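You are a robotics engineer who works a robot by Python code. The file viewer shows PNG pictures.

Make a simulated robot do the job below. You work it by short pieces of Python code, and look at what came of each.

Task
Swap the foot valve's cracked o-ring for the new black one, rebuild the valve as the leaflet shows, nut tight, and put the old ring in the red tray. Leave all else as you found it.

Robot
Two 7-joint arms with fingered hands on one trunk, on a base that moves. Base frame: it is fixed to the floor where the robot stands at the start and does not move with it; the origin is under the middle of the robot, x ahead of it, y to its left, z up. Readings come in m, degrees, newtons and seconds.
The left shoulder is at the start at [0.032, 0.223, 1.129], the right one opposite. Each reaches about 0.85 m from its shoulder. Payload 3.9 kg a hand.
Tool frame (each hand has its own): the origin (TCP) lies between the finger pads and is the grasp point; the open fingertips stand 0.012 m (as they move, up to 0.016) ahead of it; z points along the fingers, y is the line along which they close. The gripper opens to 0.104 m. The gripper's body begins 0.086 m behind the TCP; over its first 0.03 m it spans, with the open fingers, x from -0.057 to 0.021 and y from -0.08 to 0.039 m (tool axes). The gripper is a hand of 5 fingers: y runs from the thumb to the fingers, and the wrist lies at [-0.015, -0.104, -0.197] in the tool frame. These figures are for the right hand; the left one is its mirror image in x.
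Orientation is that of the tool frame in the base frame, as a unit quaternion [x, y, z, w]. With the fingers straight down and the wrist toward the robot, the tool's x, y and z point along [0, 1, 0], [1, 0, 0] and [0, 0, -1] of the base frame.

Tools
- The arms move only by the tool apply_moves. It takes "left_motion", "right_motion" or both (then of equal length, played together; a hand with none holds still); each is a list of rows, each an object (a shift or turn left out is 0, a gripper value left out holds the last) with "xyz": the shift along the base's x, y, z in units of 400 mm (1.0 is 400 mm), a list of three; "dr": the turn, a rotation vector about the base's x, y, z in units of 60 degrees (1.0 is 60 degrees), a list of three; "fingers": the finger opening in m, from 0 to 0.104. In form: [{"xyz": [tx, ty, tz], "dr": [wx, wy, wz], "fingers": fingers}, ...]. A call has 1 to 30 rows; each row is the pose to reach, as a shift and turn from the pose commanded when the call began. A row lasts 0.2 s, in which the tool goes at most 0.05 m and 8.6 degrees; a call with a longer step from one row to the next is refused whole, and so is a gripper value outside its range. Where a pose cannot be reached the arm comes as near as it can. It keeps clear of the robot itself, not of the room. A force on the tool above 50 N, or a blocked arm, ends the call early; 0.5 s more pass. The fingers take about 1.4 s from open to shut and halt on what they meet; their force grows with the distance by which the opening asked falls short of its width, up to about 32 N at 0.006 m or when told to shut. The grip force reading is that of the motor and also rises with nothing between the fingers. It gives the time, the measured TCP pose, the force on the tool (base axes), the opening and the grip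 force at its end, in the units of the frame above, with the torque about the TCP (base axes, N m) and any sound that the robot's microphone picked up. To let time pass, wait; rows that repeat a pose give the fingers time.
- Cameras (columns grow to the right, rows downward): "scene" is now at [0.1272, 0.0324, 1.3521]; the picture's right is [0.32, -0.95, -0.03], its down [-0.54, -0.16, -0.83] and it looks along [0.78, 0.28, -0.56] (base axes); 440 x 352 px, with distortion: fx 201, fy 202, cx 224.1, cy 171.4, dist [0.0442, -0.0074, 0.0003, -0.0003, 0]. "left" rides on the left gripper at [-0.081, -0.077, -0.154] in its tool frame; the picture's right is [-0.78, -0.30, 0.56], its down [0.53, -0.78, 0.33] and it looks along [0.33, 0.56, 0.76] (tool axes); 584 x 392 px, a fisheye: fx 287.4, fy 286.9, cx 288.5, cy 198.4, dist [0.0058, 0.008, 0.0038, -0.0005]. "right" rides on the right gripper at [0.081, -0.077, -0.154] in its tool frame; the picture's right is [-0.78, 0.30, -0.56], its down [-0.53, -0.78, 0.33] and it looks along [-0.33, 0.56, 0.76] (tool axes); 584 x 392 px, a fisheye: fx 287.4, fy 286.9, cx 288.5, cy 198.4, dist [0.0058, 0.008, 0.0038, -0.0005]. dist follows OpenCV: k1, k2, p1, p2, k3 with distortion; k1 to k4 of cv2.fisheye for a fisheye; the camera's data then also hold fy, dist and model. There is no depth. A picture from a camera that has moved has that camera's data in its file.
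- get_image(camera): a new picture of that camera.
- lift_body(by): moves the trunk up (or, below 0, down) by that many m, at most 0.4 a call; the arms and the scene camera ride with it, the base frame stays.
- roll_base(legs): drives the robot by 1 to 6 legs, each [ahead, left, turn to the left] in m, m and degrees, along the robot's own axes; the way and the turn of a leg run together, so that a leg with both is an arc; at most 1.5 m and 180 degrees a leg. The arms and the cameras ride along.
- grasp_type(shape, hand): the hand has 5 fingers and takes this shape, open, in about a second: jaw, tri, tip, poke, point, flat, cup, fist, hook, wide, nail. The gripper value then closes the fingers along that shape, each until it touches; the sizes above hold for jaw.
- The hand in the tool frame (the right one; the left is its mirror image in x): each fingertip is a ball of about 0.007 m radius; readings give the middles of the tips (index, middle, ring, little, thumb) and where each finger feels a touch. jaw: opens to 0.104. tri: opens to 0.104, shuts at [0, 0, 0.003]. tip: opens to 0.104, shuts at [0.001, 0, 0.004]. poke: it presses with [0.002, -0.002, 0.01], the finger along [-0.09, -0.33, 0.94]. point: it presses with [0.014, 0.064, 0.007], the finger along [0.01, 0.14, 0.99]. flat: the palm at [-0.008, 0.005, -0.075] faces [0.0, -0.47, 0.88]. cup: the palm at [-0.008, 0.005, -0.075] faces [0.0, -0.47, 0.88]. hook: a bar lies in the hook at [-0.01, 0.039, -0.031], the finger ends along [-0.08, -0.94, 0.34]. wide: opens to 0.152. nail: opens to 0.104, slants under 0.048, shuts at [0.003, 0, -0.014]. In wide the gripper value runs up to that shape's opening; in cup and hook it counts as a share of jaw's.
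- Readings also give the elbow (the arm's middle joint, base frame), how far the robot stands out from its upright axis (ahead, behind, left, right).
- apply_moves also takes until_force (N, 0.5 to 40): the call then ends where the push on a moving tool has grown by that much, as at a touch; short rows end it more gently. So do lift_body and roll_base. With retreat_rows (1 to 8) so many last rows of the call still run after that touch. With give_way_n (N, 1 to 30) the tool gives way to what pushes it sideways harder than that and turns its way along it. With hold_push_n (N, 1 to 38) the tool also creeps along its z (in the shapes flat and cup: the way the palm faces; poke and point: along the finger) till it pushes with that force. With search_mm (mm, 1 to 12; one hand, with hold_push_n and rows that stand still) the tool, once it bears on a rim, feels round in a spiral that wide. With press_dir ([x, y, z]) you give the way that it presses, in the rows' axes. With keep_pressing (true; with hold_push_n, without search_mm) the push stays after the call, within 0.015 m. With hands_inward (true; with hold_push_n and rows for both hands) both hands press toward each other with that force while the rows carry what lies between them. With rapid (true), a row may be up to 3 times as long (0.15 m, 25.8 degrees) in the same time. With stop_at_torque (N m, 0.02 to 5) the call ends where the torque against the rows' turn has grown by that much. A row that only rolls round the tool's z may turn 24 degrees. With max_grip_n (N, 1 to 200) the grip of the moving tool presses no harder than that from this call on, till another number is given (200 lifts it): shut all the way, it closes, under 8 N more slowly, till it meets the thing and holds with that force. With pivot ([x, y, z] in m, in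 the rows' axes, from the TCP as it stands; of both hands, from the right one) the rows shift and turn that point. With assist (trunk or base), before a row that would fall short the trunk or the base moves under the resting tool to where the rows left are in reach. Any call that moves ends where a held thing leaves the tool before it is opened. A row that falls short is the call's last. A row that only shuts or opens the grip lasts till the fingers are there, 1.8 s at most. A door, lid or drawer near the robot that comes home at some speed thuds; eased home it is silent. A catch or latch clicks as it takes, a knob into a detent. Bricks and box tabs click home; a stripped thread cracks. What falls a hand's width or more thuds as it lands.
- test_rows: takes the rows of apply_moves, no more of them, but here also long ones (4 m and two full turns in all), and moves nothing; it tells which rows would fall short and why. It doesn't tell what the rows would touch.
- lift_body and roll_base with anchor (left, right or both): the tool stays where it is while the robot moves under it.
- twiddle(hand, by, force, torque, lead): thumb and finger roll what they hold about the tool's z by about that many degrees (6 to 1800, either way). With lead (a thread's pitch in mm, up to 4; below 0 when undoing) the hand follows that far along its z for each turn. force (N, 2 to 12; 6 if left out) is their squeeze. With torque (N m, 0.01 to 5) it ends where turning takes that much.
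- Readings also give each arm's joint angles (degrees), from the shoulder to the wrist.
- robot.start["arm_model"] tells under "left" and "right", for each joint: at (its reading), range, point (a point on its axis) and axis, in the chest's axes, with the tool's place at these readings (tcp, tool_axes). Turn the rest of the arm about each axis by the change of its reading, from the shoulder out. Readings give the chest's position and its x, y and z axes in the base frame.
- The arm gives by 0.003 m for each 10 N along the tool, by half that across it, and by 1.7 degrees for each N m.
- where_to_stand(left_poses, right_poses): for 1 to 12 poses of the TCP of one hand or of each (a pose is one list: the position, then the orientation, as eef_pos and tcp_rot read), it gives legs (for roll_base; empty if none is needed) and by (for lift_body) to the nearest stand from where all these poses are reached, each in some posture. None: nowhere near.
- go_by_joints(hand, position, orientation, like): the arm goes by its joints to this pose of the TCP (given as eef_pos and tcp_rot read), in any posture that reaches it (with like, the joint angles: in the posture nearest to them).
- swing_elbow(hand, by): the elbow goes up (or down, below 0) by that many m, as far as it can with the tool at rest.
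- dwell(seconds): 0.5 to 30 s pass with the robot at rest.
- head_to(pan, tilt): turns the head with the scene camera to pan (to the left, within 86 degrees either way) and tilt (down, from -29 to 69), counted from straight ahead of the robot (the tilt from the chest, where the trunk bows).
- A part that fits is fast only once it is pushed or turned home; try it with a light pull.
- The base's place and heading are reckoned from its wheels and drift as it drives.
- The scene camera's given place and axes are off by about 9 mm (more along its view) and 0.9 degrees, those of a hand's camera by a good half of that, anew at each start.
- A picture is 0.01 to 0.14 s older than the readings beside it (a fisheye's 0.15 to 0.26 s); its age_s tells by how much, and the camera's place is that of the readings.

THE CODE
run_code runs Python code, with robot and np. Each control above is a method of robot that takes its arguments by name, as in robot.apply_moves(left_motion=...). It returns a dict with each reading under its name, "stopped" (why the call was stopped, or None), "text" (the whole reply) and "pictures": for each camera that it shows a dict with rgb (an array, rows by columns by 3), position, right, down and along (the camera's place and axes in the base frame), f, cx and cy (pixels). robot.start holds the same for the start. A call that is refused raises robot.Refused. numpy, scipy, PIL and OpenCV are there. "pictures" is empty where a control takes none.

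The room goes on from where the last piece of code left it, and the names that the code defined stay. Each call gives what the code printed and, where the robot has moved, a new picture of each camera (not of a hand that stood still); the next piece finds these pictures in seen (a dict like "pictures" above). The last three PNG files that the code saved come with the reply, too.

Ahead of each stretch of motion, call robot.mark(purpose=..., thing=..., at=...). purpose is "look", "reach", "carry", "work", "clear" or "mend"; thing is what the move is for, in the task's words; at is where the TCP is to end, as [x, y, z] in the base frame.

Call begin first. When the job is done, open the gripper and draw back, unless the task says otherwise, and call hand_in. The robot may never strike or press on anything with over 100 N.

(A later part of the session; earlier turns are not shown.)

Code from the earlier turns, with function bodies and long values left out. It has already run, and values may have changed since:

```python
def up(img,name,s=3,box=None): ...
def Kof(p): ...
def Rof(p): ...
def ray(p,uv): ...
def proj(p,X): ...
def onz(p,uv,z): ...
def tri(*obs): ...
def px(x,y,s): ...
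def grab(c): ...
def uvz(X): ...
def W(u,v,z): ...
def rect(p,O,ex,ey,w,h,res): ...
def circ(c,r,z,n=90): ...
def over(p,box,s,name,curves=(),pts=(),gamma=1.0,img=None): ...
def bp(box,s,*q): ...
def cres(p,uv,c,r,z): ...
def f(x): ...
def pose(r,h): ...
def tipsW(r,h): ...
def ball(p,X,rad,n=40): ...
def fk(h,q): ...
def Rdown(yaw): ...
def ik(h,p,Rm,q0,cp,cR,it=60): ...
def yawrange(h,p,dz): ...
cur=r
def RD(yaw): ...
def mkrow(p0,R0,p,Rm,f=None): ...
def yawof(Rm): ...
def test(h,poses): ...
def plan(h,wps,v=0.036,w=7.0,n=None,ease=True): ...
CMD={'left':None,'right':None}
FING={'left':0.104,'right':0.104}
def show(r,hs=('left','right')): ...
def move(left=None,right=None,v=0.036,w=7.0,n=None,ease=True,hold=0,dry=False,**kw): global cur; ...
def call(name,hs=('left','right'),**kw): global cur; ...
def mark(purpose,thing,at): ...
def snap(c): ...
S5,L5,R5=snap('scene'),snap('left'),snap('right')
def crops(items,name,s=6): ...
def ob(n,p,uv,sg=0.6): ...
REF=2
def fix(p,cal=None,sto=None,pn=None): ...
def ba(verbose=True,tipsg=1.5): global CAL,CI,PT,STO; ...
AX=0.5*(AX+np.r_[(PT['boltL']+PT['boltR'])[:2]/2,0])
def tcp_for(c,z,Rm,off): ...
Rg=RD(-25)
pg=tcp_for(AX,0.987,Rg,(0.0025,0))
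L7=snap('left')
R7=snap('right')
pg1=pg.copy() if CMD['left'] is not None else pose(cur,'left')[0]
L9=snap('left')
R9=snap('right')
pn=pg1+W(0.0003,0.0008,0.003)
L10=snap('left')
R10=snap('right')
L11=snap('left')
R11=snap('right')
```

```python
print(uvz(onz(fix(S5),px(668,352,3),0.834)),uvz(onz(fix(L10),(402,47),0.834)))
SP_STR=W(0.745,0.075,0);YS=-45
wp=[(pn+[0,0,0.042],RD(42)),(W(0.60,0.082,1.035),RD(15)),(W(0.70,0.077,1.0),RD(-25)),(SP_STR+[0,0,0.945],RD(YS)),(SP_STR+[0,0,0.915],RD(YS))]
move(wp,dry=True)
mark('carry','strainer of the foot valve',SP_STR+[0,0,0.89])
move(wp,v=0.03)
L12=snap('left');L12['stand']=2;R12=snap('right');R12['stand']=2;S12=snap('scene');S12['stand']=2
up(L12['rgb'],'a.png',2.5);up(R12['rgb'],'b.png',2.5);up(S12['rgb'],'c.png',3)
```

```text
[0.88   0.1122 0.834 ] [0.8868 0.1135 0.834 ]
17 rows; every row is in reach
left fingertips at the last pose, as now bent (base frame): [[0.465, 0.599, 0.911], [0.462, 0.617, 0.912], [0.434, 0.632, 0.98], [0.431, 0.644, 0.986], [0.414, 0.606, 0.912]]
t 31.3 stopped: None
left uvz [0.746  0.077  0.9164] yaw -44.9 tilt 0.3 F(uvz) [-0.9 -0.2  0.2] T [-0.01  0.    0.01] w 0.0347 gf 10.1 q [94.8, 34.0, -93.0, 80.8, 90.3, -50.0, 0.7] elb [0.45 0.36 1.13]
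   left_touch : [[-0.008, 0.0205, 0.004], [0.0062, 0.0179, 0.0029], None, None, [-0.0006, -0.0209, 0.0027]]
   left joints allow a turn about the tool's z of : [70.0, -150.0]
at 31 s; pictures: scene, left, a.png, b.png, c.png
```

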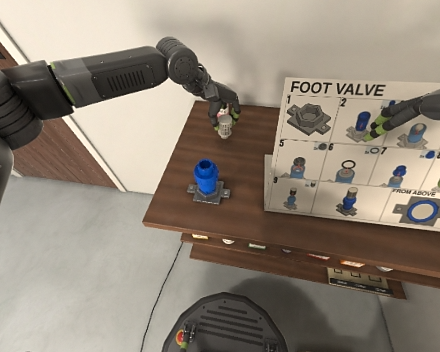

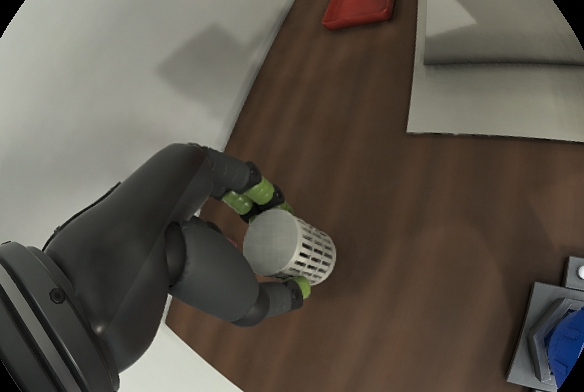

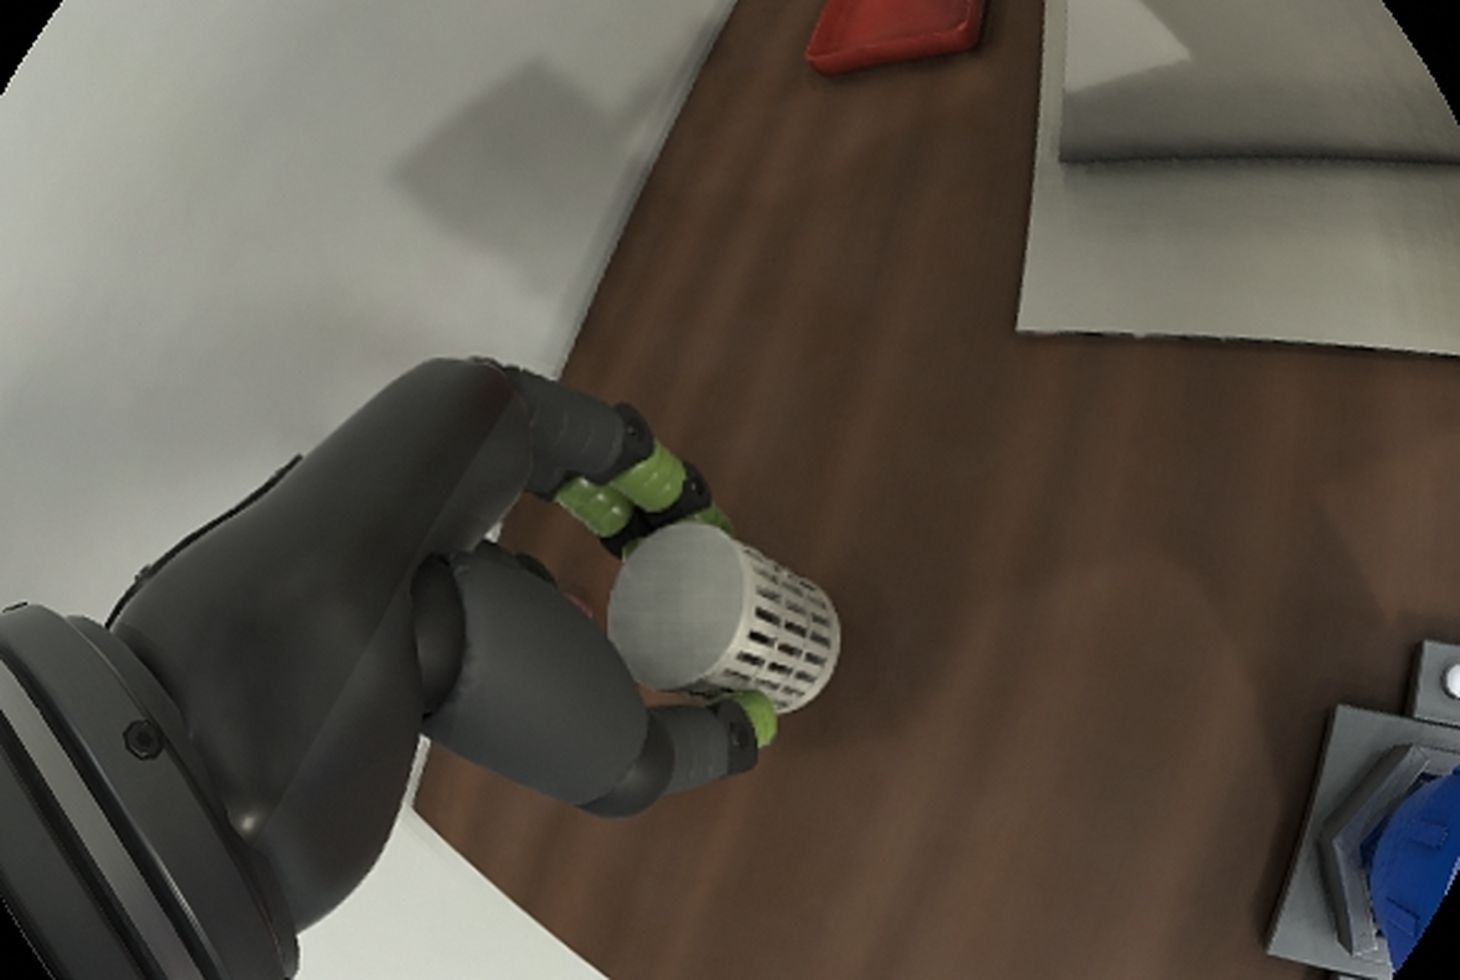

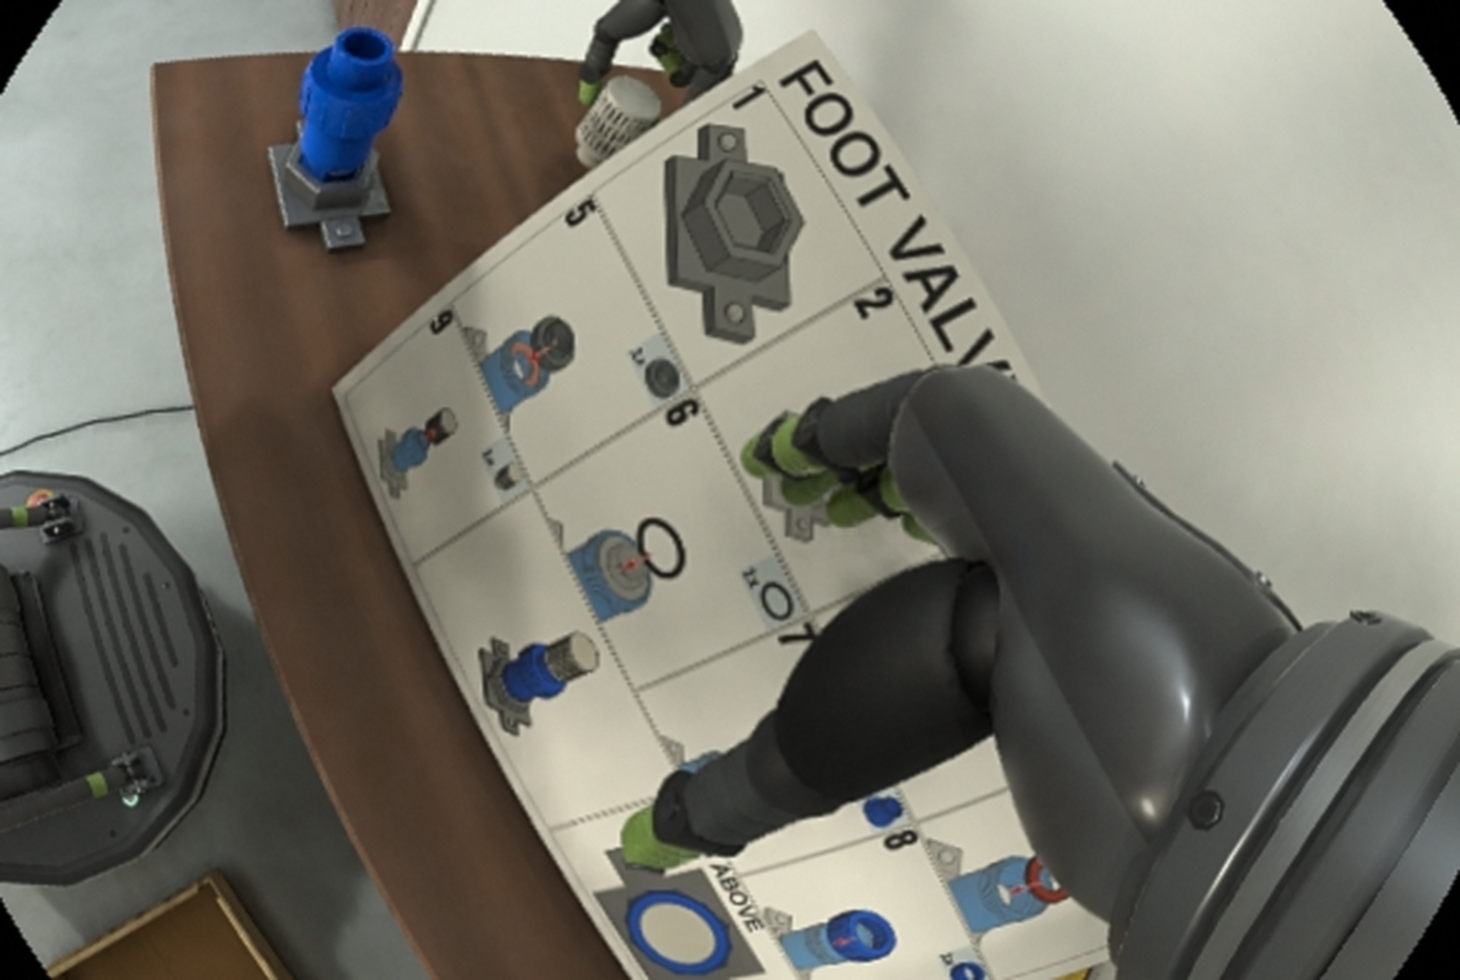

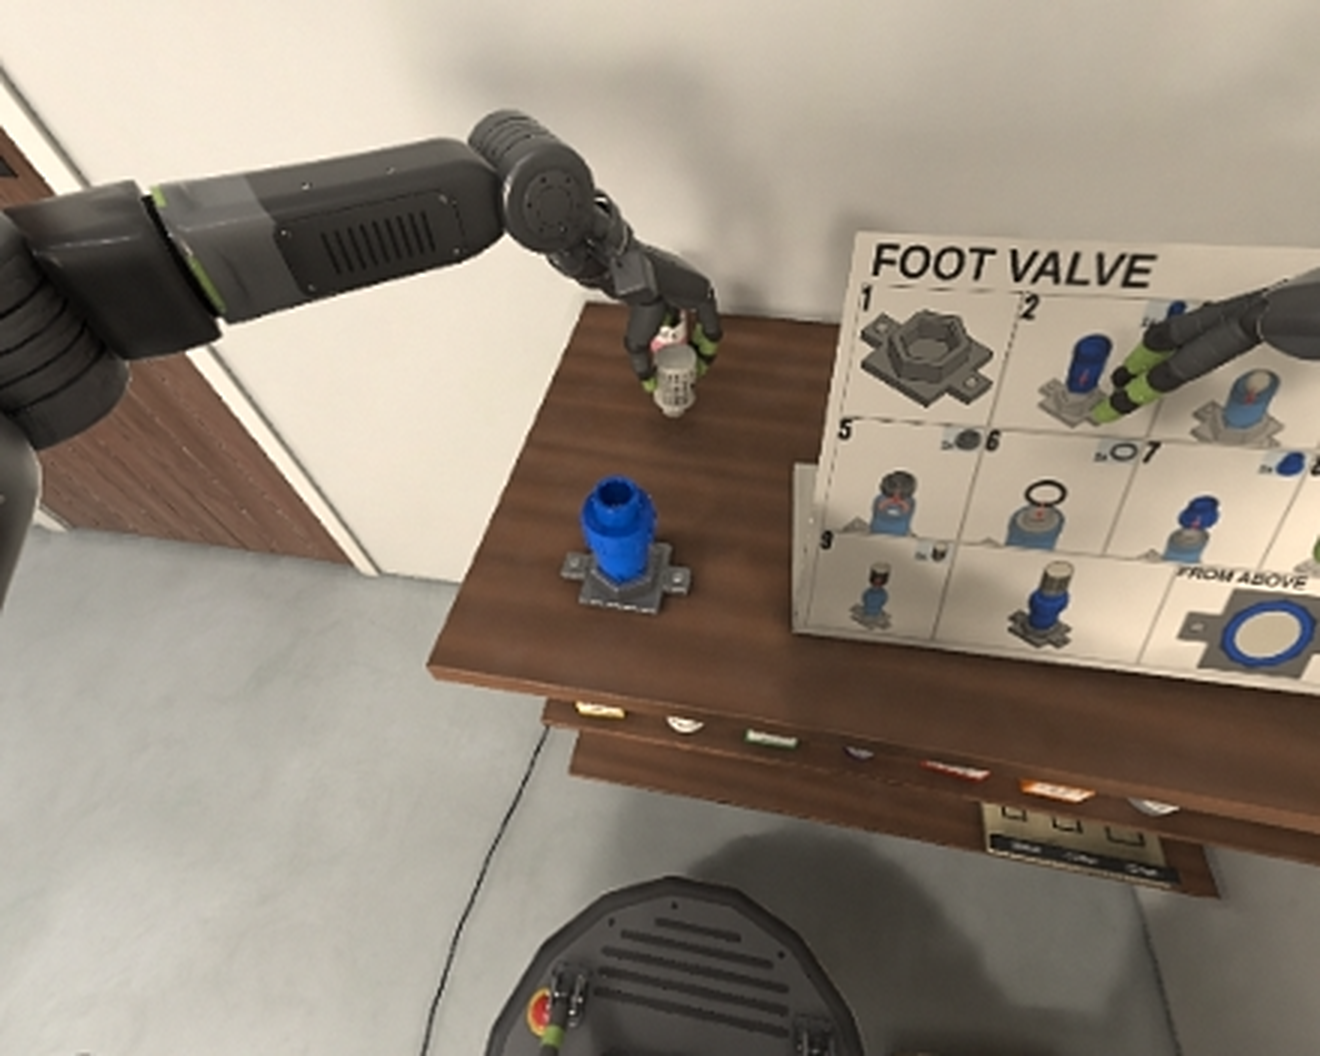

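```python
F12=fix(L12)
for q,z in(((808,60),0.848),((830,74),0.834),((975,47),0.834),((968,35),0.848),((826,0),0.848),((980,0),0.848),((1018,330),0.837),((1045,0),0.837),((1060,160),0.837),((415,805),0.834),((735,0),0.834)):
    print(q,uvz(onz(F12,px(*q,2.5),z)))
p=CMD['left'][0]
move([(p*[1,1,0]+[0,0,0.875],None)],n=10,ease=False,until_force=2.0)
L13=snap('left');L13['stand']=2;S13=snap('scene');S13['stand']=2
up(L13['rgb'],'a.png',2.5);over(S13,(190,85,260,155),12,'b.png');
```

```text
(808, 60) [ 0.8599 -0.2303  0.848 ]
(830, 74) [ 0.8531 -0.2311  0.834 ]
(975, 47) [ 0.7645 -0.2349  0.834 ]
(968, 35) [ 0.7619 -0.2272  0.848 ]
(826, 0) [ 0.867  -0.2927  0.848 ]
(980, 0) [ 0.7601 -0.2584  0.848 ]
(1018, 330) [ 0.7135 -0.0591  0.837 ]
(1045, 0) [ 0.7284 -0.2667  0.837 ]
(1060, 160) [ 0.7091 -0.1448  0.837 ]
(415, 805) [0.9569 0.2351 0.834 ]
(735, 0) [ 0.9767 -0.3553  0.834 ]
t 33.5 stopped: stopped in row 9 (left hand): the force on the tool changed by as much as was asked; the commanded pose now lies on the row's line, as far along as the tool got
left uvz [0.7442 0.0755 0.8881] yaw -44.8 tilt 0.3 F(uvz) [0.4 0.3 1.2] T [ 0.01 -0.01 -0.01] w 0.0354 gf 11.1 q [91.7, 33.5, -94.0, 80.1, 88.4, -47.0, 0.6] elb [0.45 0.36 1.12]
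   left_touch : [[-0.0095, 0.021, 0.0034], [0.0057, 0.0183, 0.0031], None, None, [-0.0008, -0.0203, 0.0032]]
   left joints allow a turn about the tool's z of : [70.0, -150.0]
   stopped in row 9 (left hand) : the force on the tool changed by as much as was asked; the commanded pose now lies on the row's line, as far along as the tool got
at 34 s; pictures: scene, left, a.png, b.png
```

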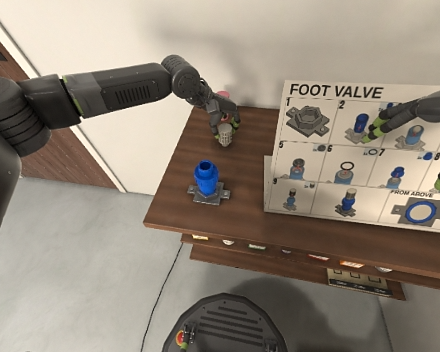

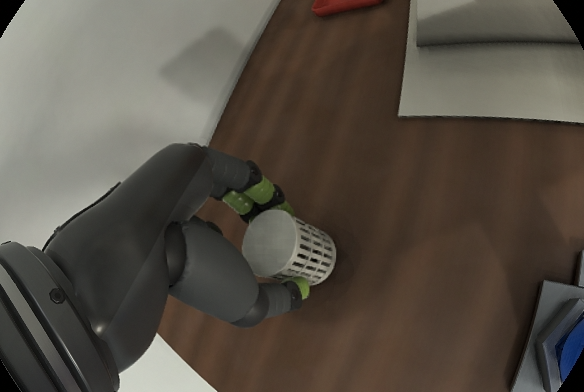

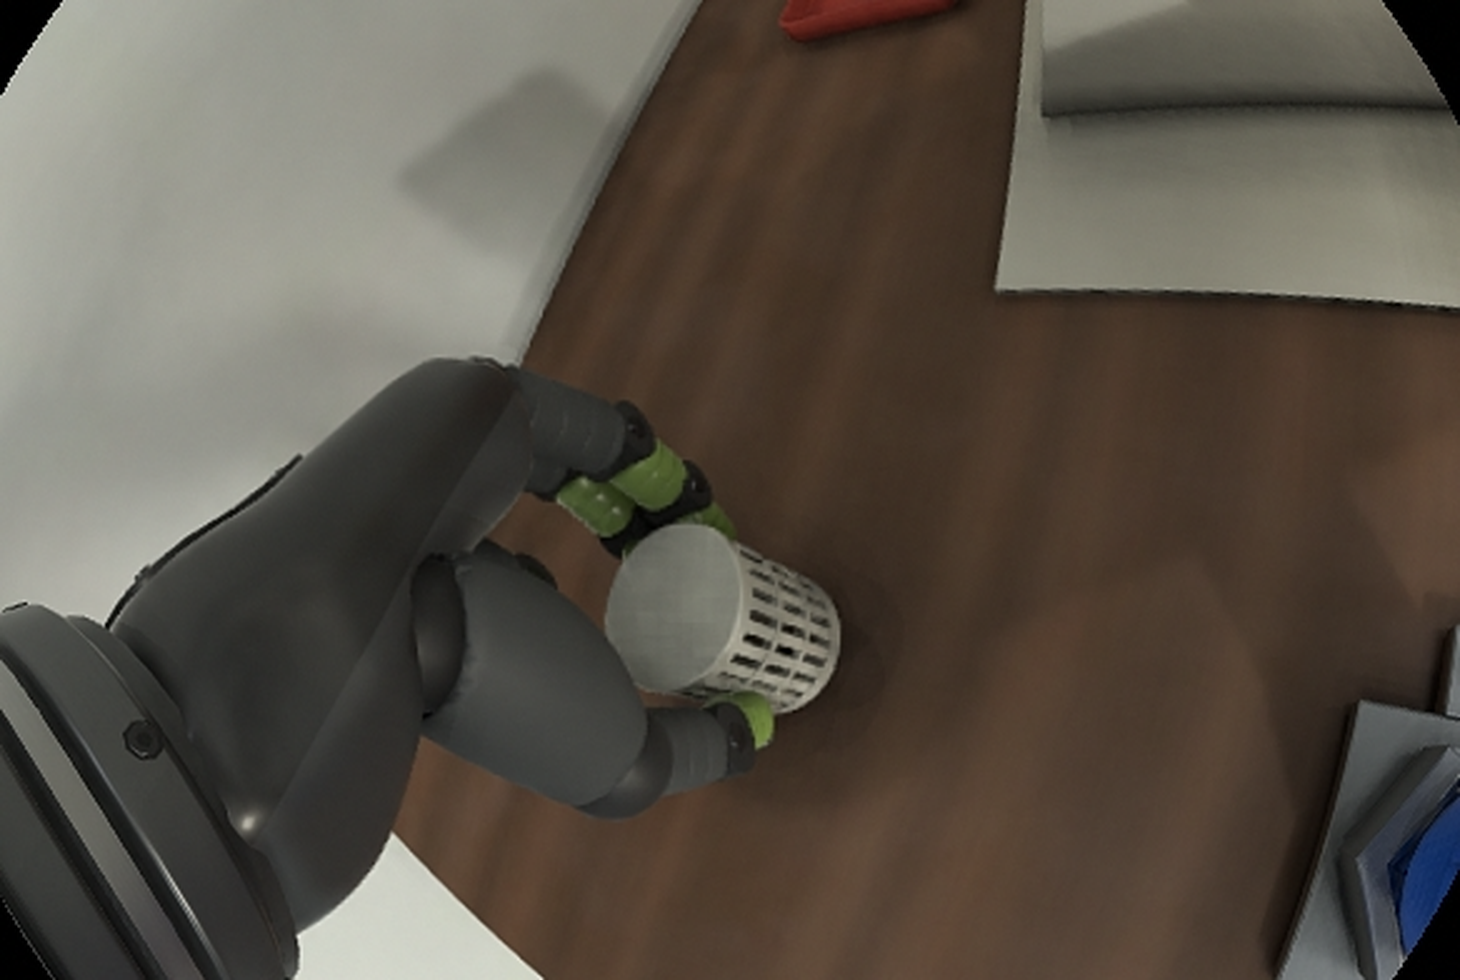

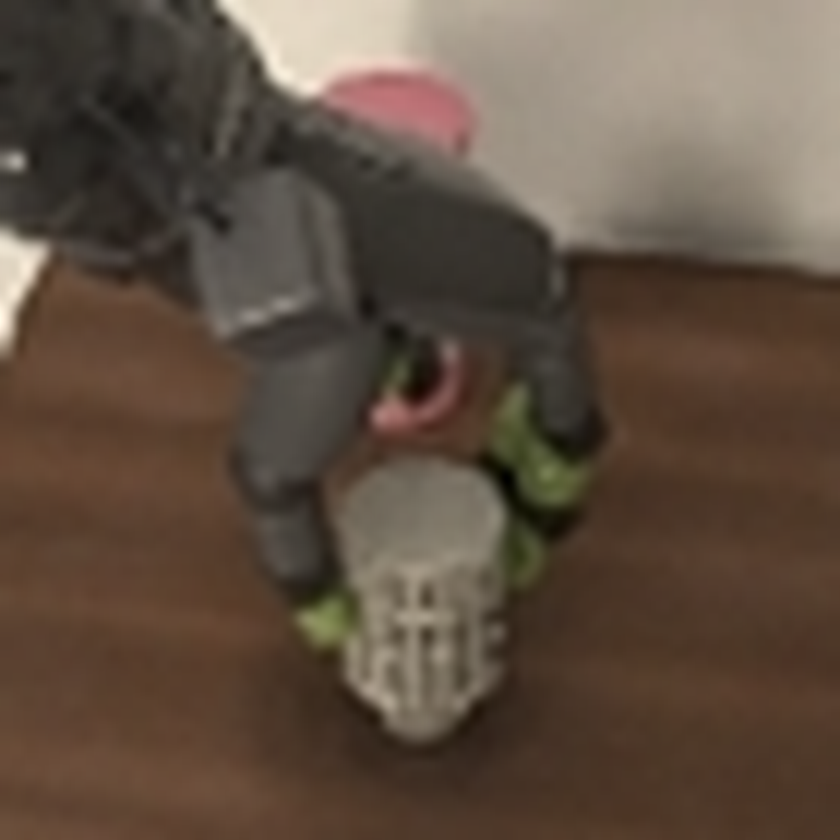

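```python
STR_POSE=pose(cur,'left');p=STR_POSE[0];Rs=RD(YS)
mark('clear','strainer of the foot valve',p+[0,0,0.07])
move([(p,Rs,0.062)],n=1)
L14=snap('left');L14['stand']=2
YA=-100
wp=[(p+[0,0,0.05],Rs,0.066),(W(0.68,0.08,0.99),RD(-62),0.075),(AX+W(0.02,0,1.0),RD(-92),0.082),(AX+[0,0,0.985],RD(YA),0.082)]
move(wp,dry=True)
print(test('left',[(q[0],q[1]) for q in wp]+[(AX+[0,0,0.922],RD(y)) for y in(-100,-60,-20,20,50)]))
over(L14,(200,150,400,330),6,'a.png');
```

```text
t 34.2 stopped: None
left uvz [0.744  0.0759 0.888 ] yaw -45.2 tilt 0.5 F(uvz) [ 0.7  0.3 -0.3] T [ 0.02  0.01 -0.01] w 0.0395 gf 0.0 q [91.8, 33.3, -94.0, 79.8, 88.7, -47.5, -0.2] elb [0.45 0.36 1.12]
   left joints allow a turn about the tool's z of : [70.0, -150.0]
11 rows; every row is in reach
left fingertips at the last pose, as now bent (base frame): [[0.315, 0.44, 0.982], [0.328, 0.453, 0.983], [0.322, 0.486, 1.051], [0.33, 0.495, 1.057], [0.287, 0.491, 0.983]]
every row is in reach
left fingertips at the last pose, as now bent (base frame): [[0.31, 0.497, 0.919], [0.292, 0.492, 0.92], [0.281, 0.46, 0.988], [0.269, 0.456, 0.994], [0.309, 0.439, 0.92]]
at 34 s; pictures: scene, left, a.png
```

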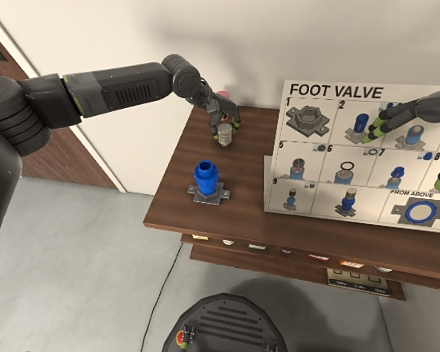

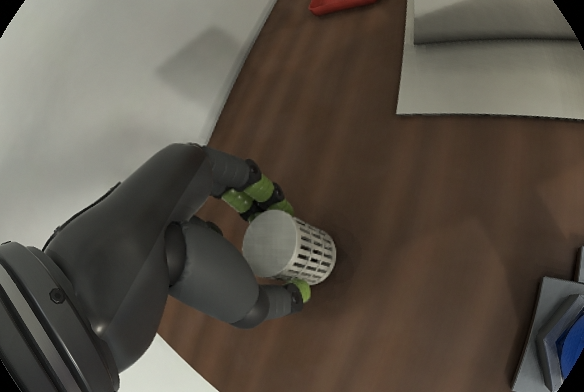

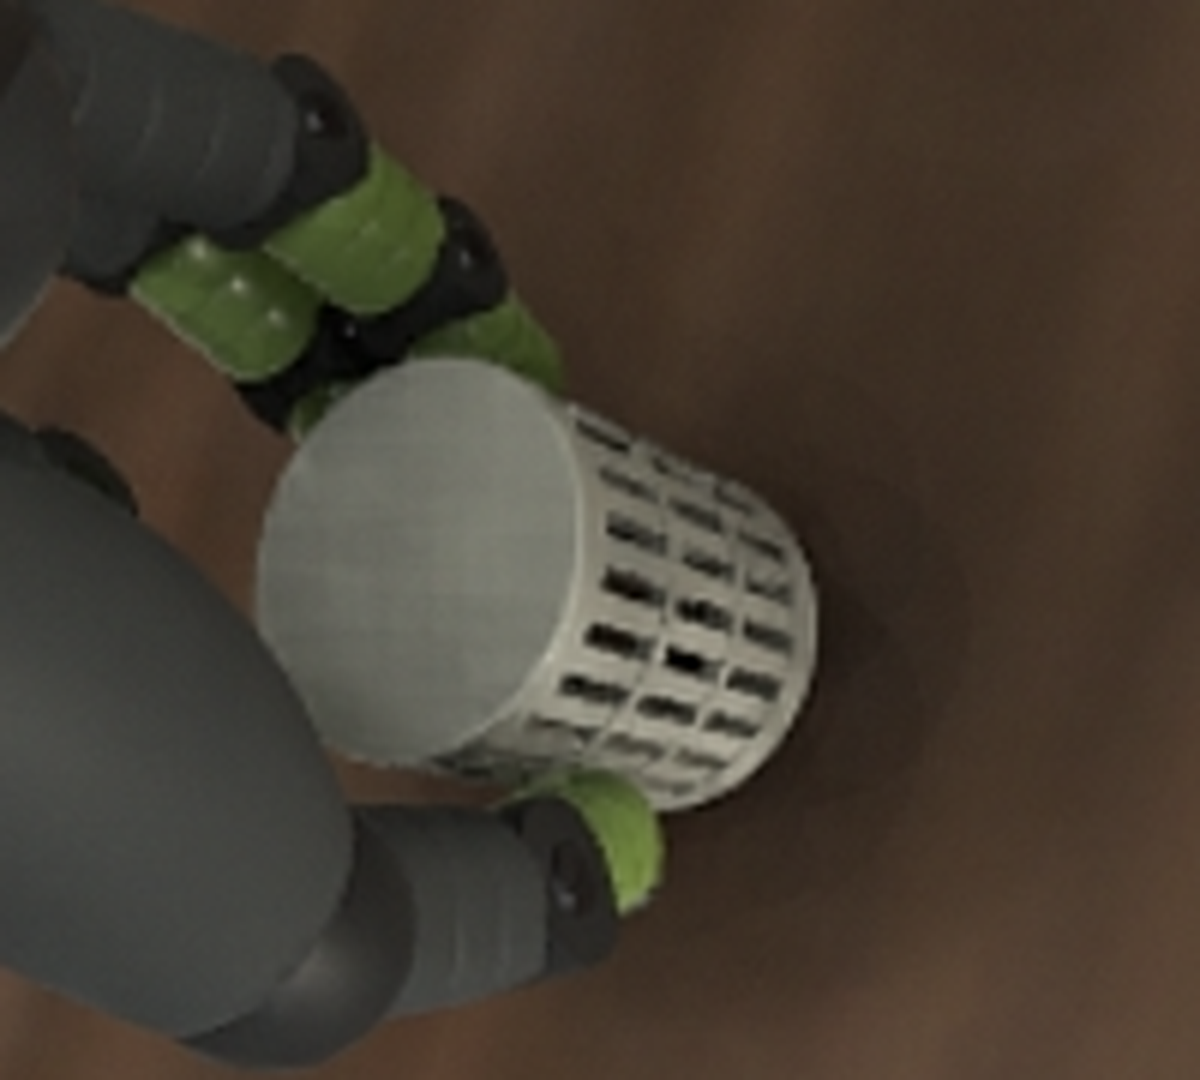

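```python
def grip(h,w,rows=1,**kw):
    global cur
    cur=robot.apply_moves(**{h+'_motion':[{'fingers':float(w)}]*rows},**kw);FING[h]=w
    if cur['stopped'] or 'hold_push_n' in kw:CMD[h]=None
    show(cur,(h,));return cur
grip('left',0.062)
assert cur['left_grip_width']>0.055
mark('reach','nut of the foot valve',AX+[0,0,0.922])
move(wp,v=0.035,w=8)
def snap(c):
    p=dict(grab(c));p['cam']=c;p['rd']=cur;p['stand']=REF;return p
L15,R15,S15=snap('left'),snap('right'),snap('scene')
cs=[circ(AX,0.0273,0.9344),circ(AX,0.0175,0.9535),circ(AX,0.013,0.9535)]
over(fix(L15),(280,200,420,340),8,'a.png',cs,[PT[k] for k in('boltL','boltR','plFL','plFR','plBR')],gamma=0.7);over(fix(R15),(95,0,190,110),9,'b.png',cs,gamma=0.7);
```

```text
t 35.3 stopped: None
left uvz [0.744  0.0758 0.888 ] yaw -45.2 tilt 0.5 F(uvz) [-0.9 -0.4  0.1] T [-0.01  0.01 -0.02] w 0.061 gf 0.0 q [91.8, 33.3, -94.0, 79.9, 88.7, -47.6, -0.1] elb [0.45 0.36 1.12]
   left_mean force : [0.23, -0.09, -0.03]
   right_mean force : [0.2, 0.05, -0.28]
   left joints allow a turn about the tool's z of : [70.0, -150.0]
t 37.7 stopped: None
left uvz [0.5511 0.0851 0.9847] yaw -100.1 tilt 0.1 F(uvz) [ 0.7  0.7 -0.2] T [ 0.01  0.01 -0.02] w 0.0807 gf 0.1 q [93.9, 47.7, -79.6, 105.9, 118.0, -72.7, -45.0] elb [0.4  0.42 1.13]
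   left joints allow a turn about the tool's z of : [140.0, -220.0]
at 38 s; pictures: scene, left, a.png, b.png
```

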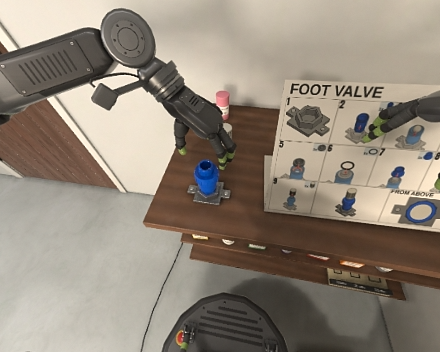

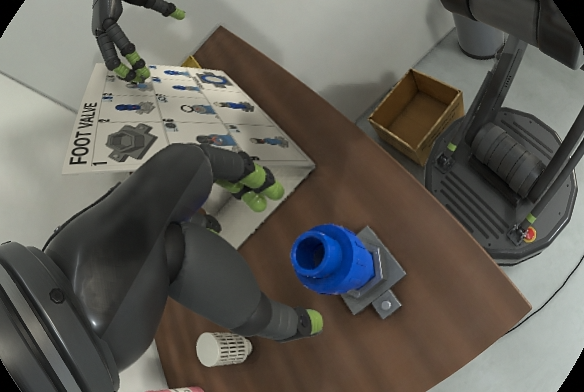

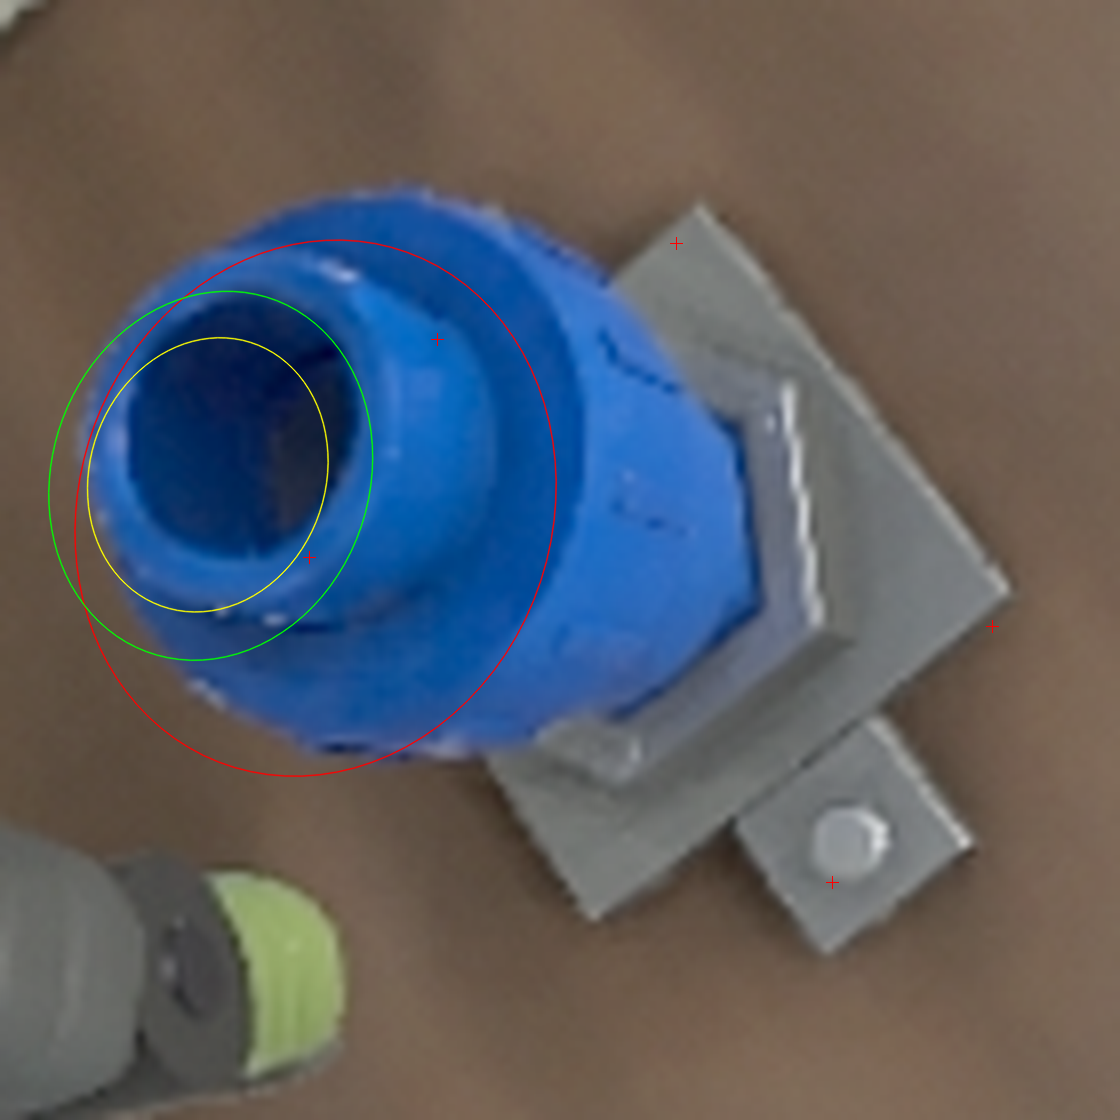

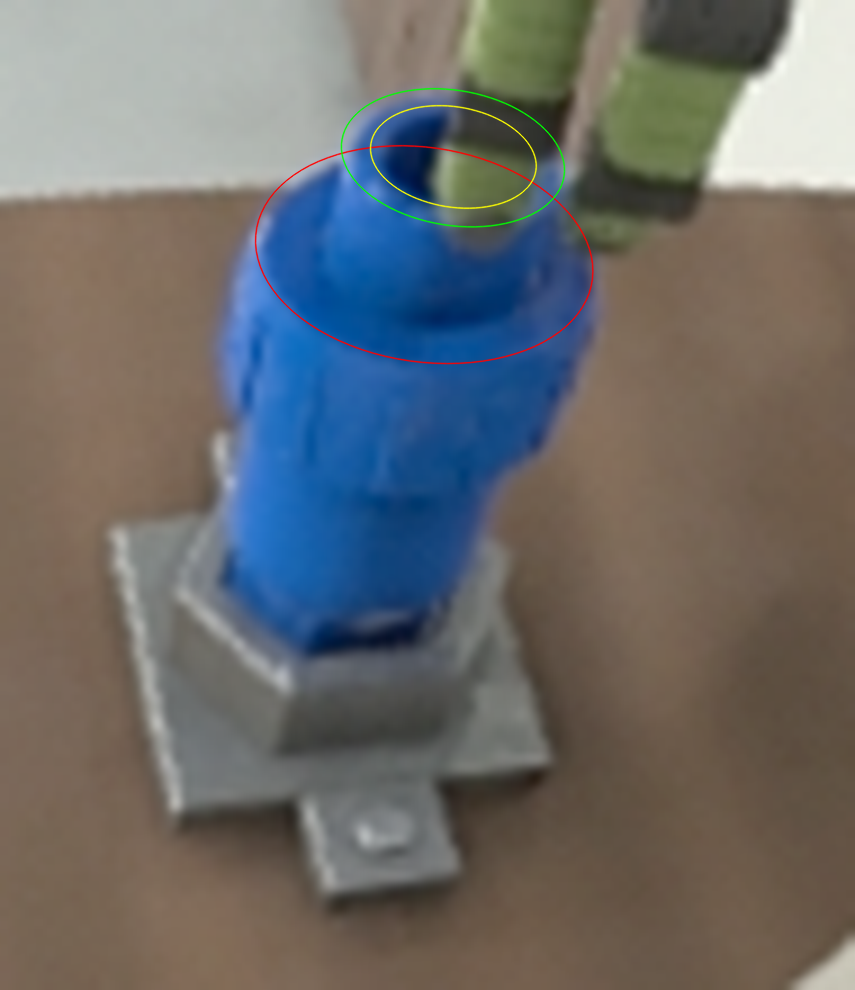

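```python
print(L15['age_s'],L15['position'])
L15,R15=snap('left'),snap('right');print(L15['age_s'],L15['position'],seen['left']['position'])
over(fix(L15),(280,200,420,340),8,'a.png',cs,[PT[k] for k in('boltL','boltR','plFL','plFR','plBR')],gamma=0.7);
q=dict(seen['left']);q['cam']='left'
over(fix(q),(280,200,420,340),8,'b.png',cs,[PT[k] for k in('boltL','boltR','plFL','plFR','plBR')],gamma=0.7);
print(robot.get_image(camera='left')['text'])
```

```text
0.206 [0.191  0.4774 1.1404]
0.206 [0.191  0.4774 1.1404] [0.191  0.4774 1.1404]
taken
at 38 s; pictures: a.png, b.png
```

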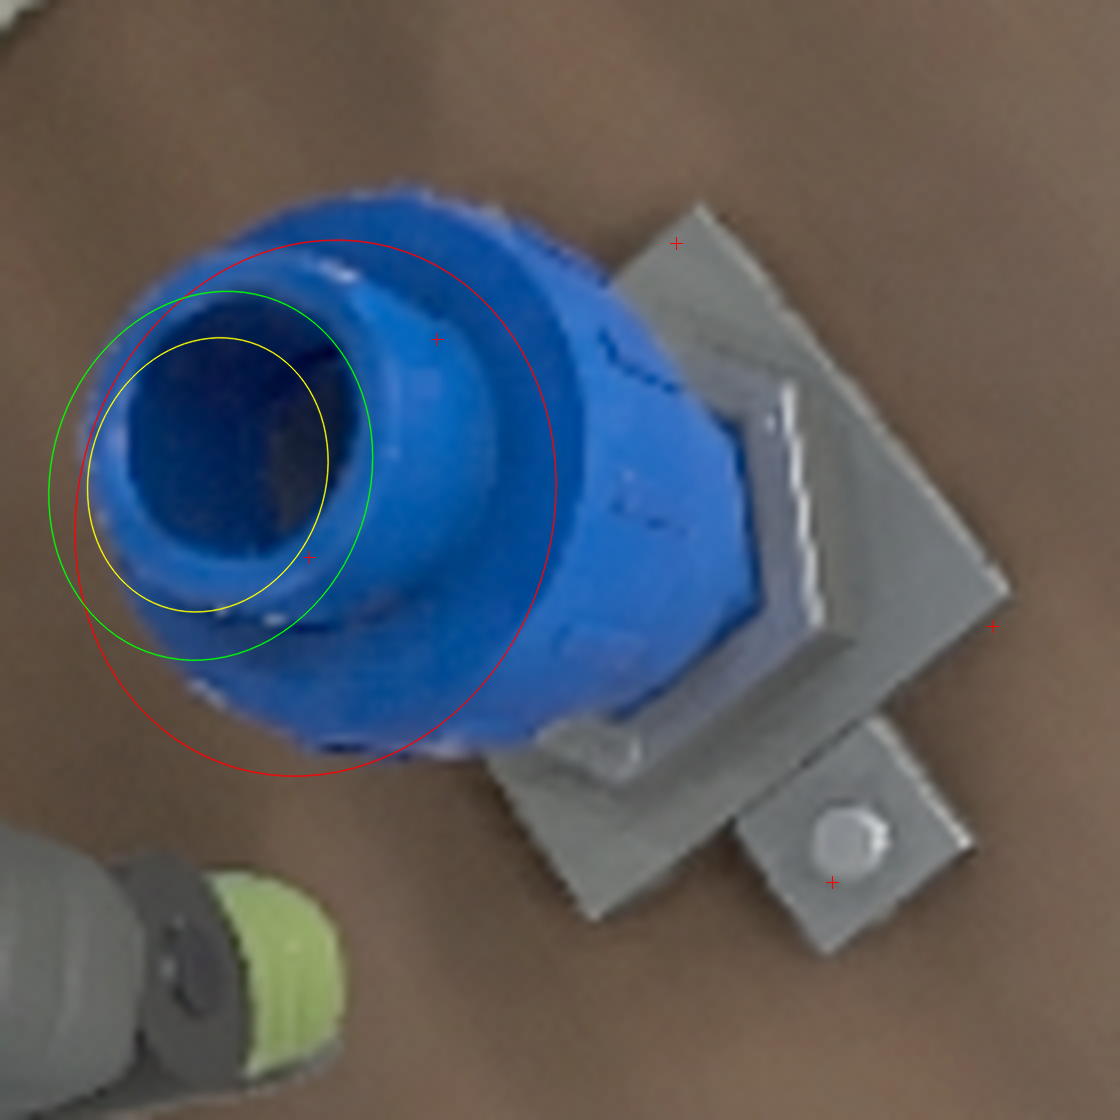

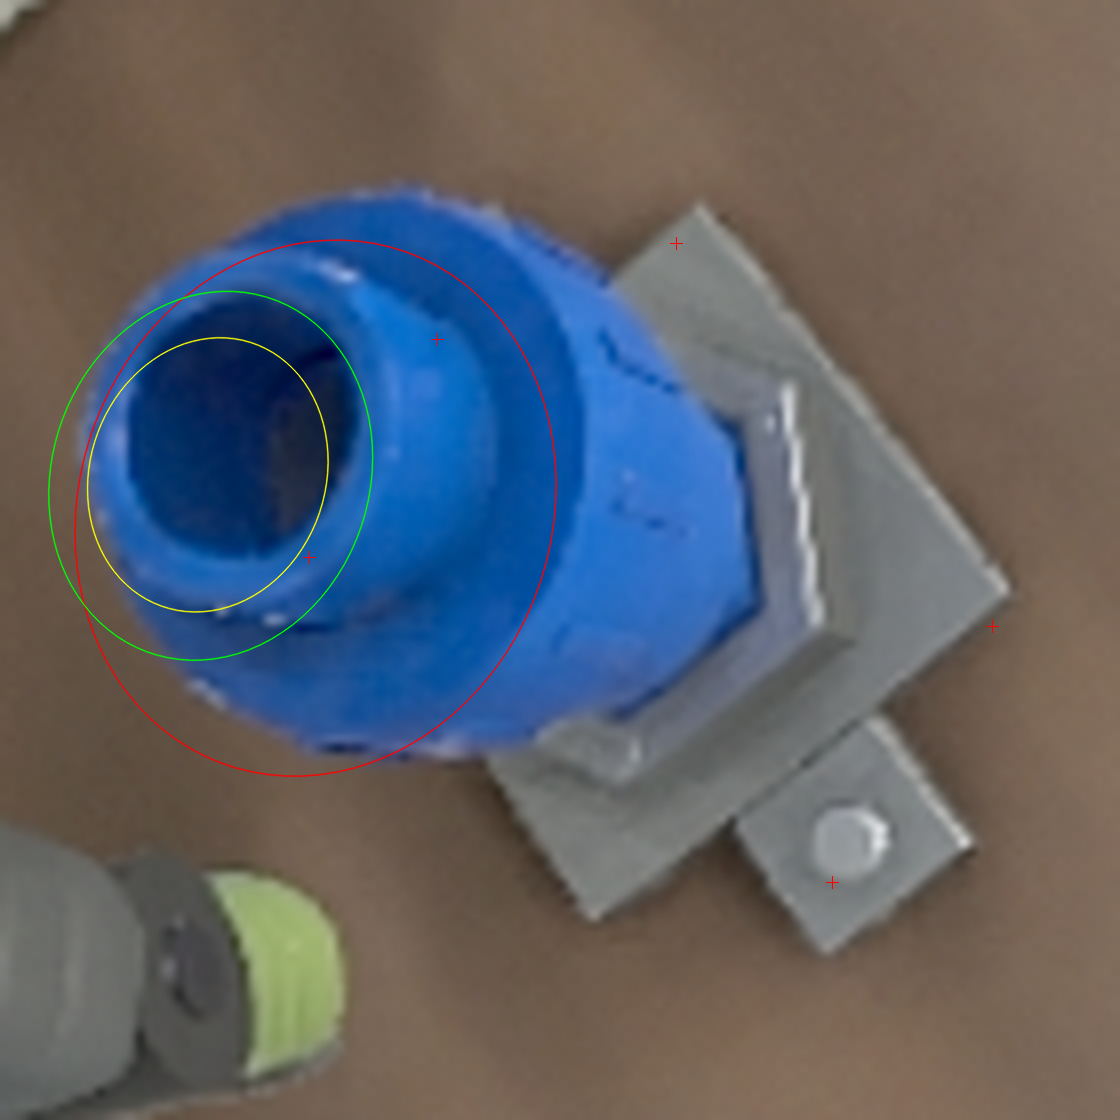

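```python
call('dwell',hs=('left',),seconds=0.5)
L15,R15,S15=snap('left'),snap('right'),snap('scene');print(L15['age_s'],L15['position'])
over(fix(L15),(280,200,420,340),8,'a.png',cs,[PT[k] for k in('boltL','boltR','plFL','plFR','plBR')],gamma=0.7);
over(fix(L15),(0,0,584,392),2,'b.png',[],list(PT.values()),gamma=0.7);
```

```text
t 38.2 stopped: None
left uvz [0.5514 0.0851 0.9846] yaw -100.0 tilt 0.0 F(uvz) [0.  0.3 0. ] T [ 0.    0.04 -0.02] w 0.0807 gf 0.0 q [93.9, 47.6, -79.7, 105.8, 118.1, -72.7, -44.9] elb [0.4  0.42 1.13]
   left_mean force : [0.29, 0.18, -0.51]
   right_mean force : [-0.06, 0.24, 0.44]
0.182 [0.1915 0.4776 1.1405]
at 38 s; pictures: scene, a.png, b.png
```

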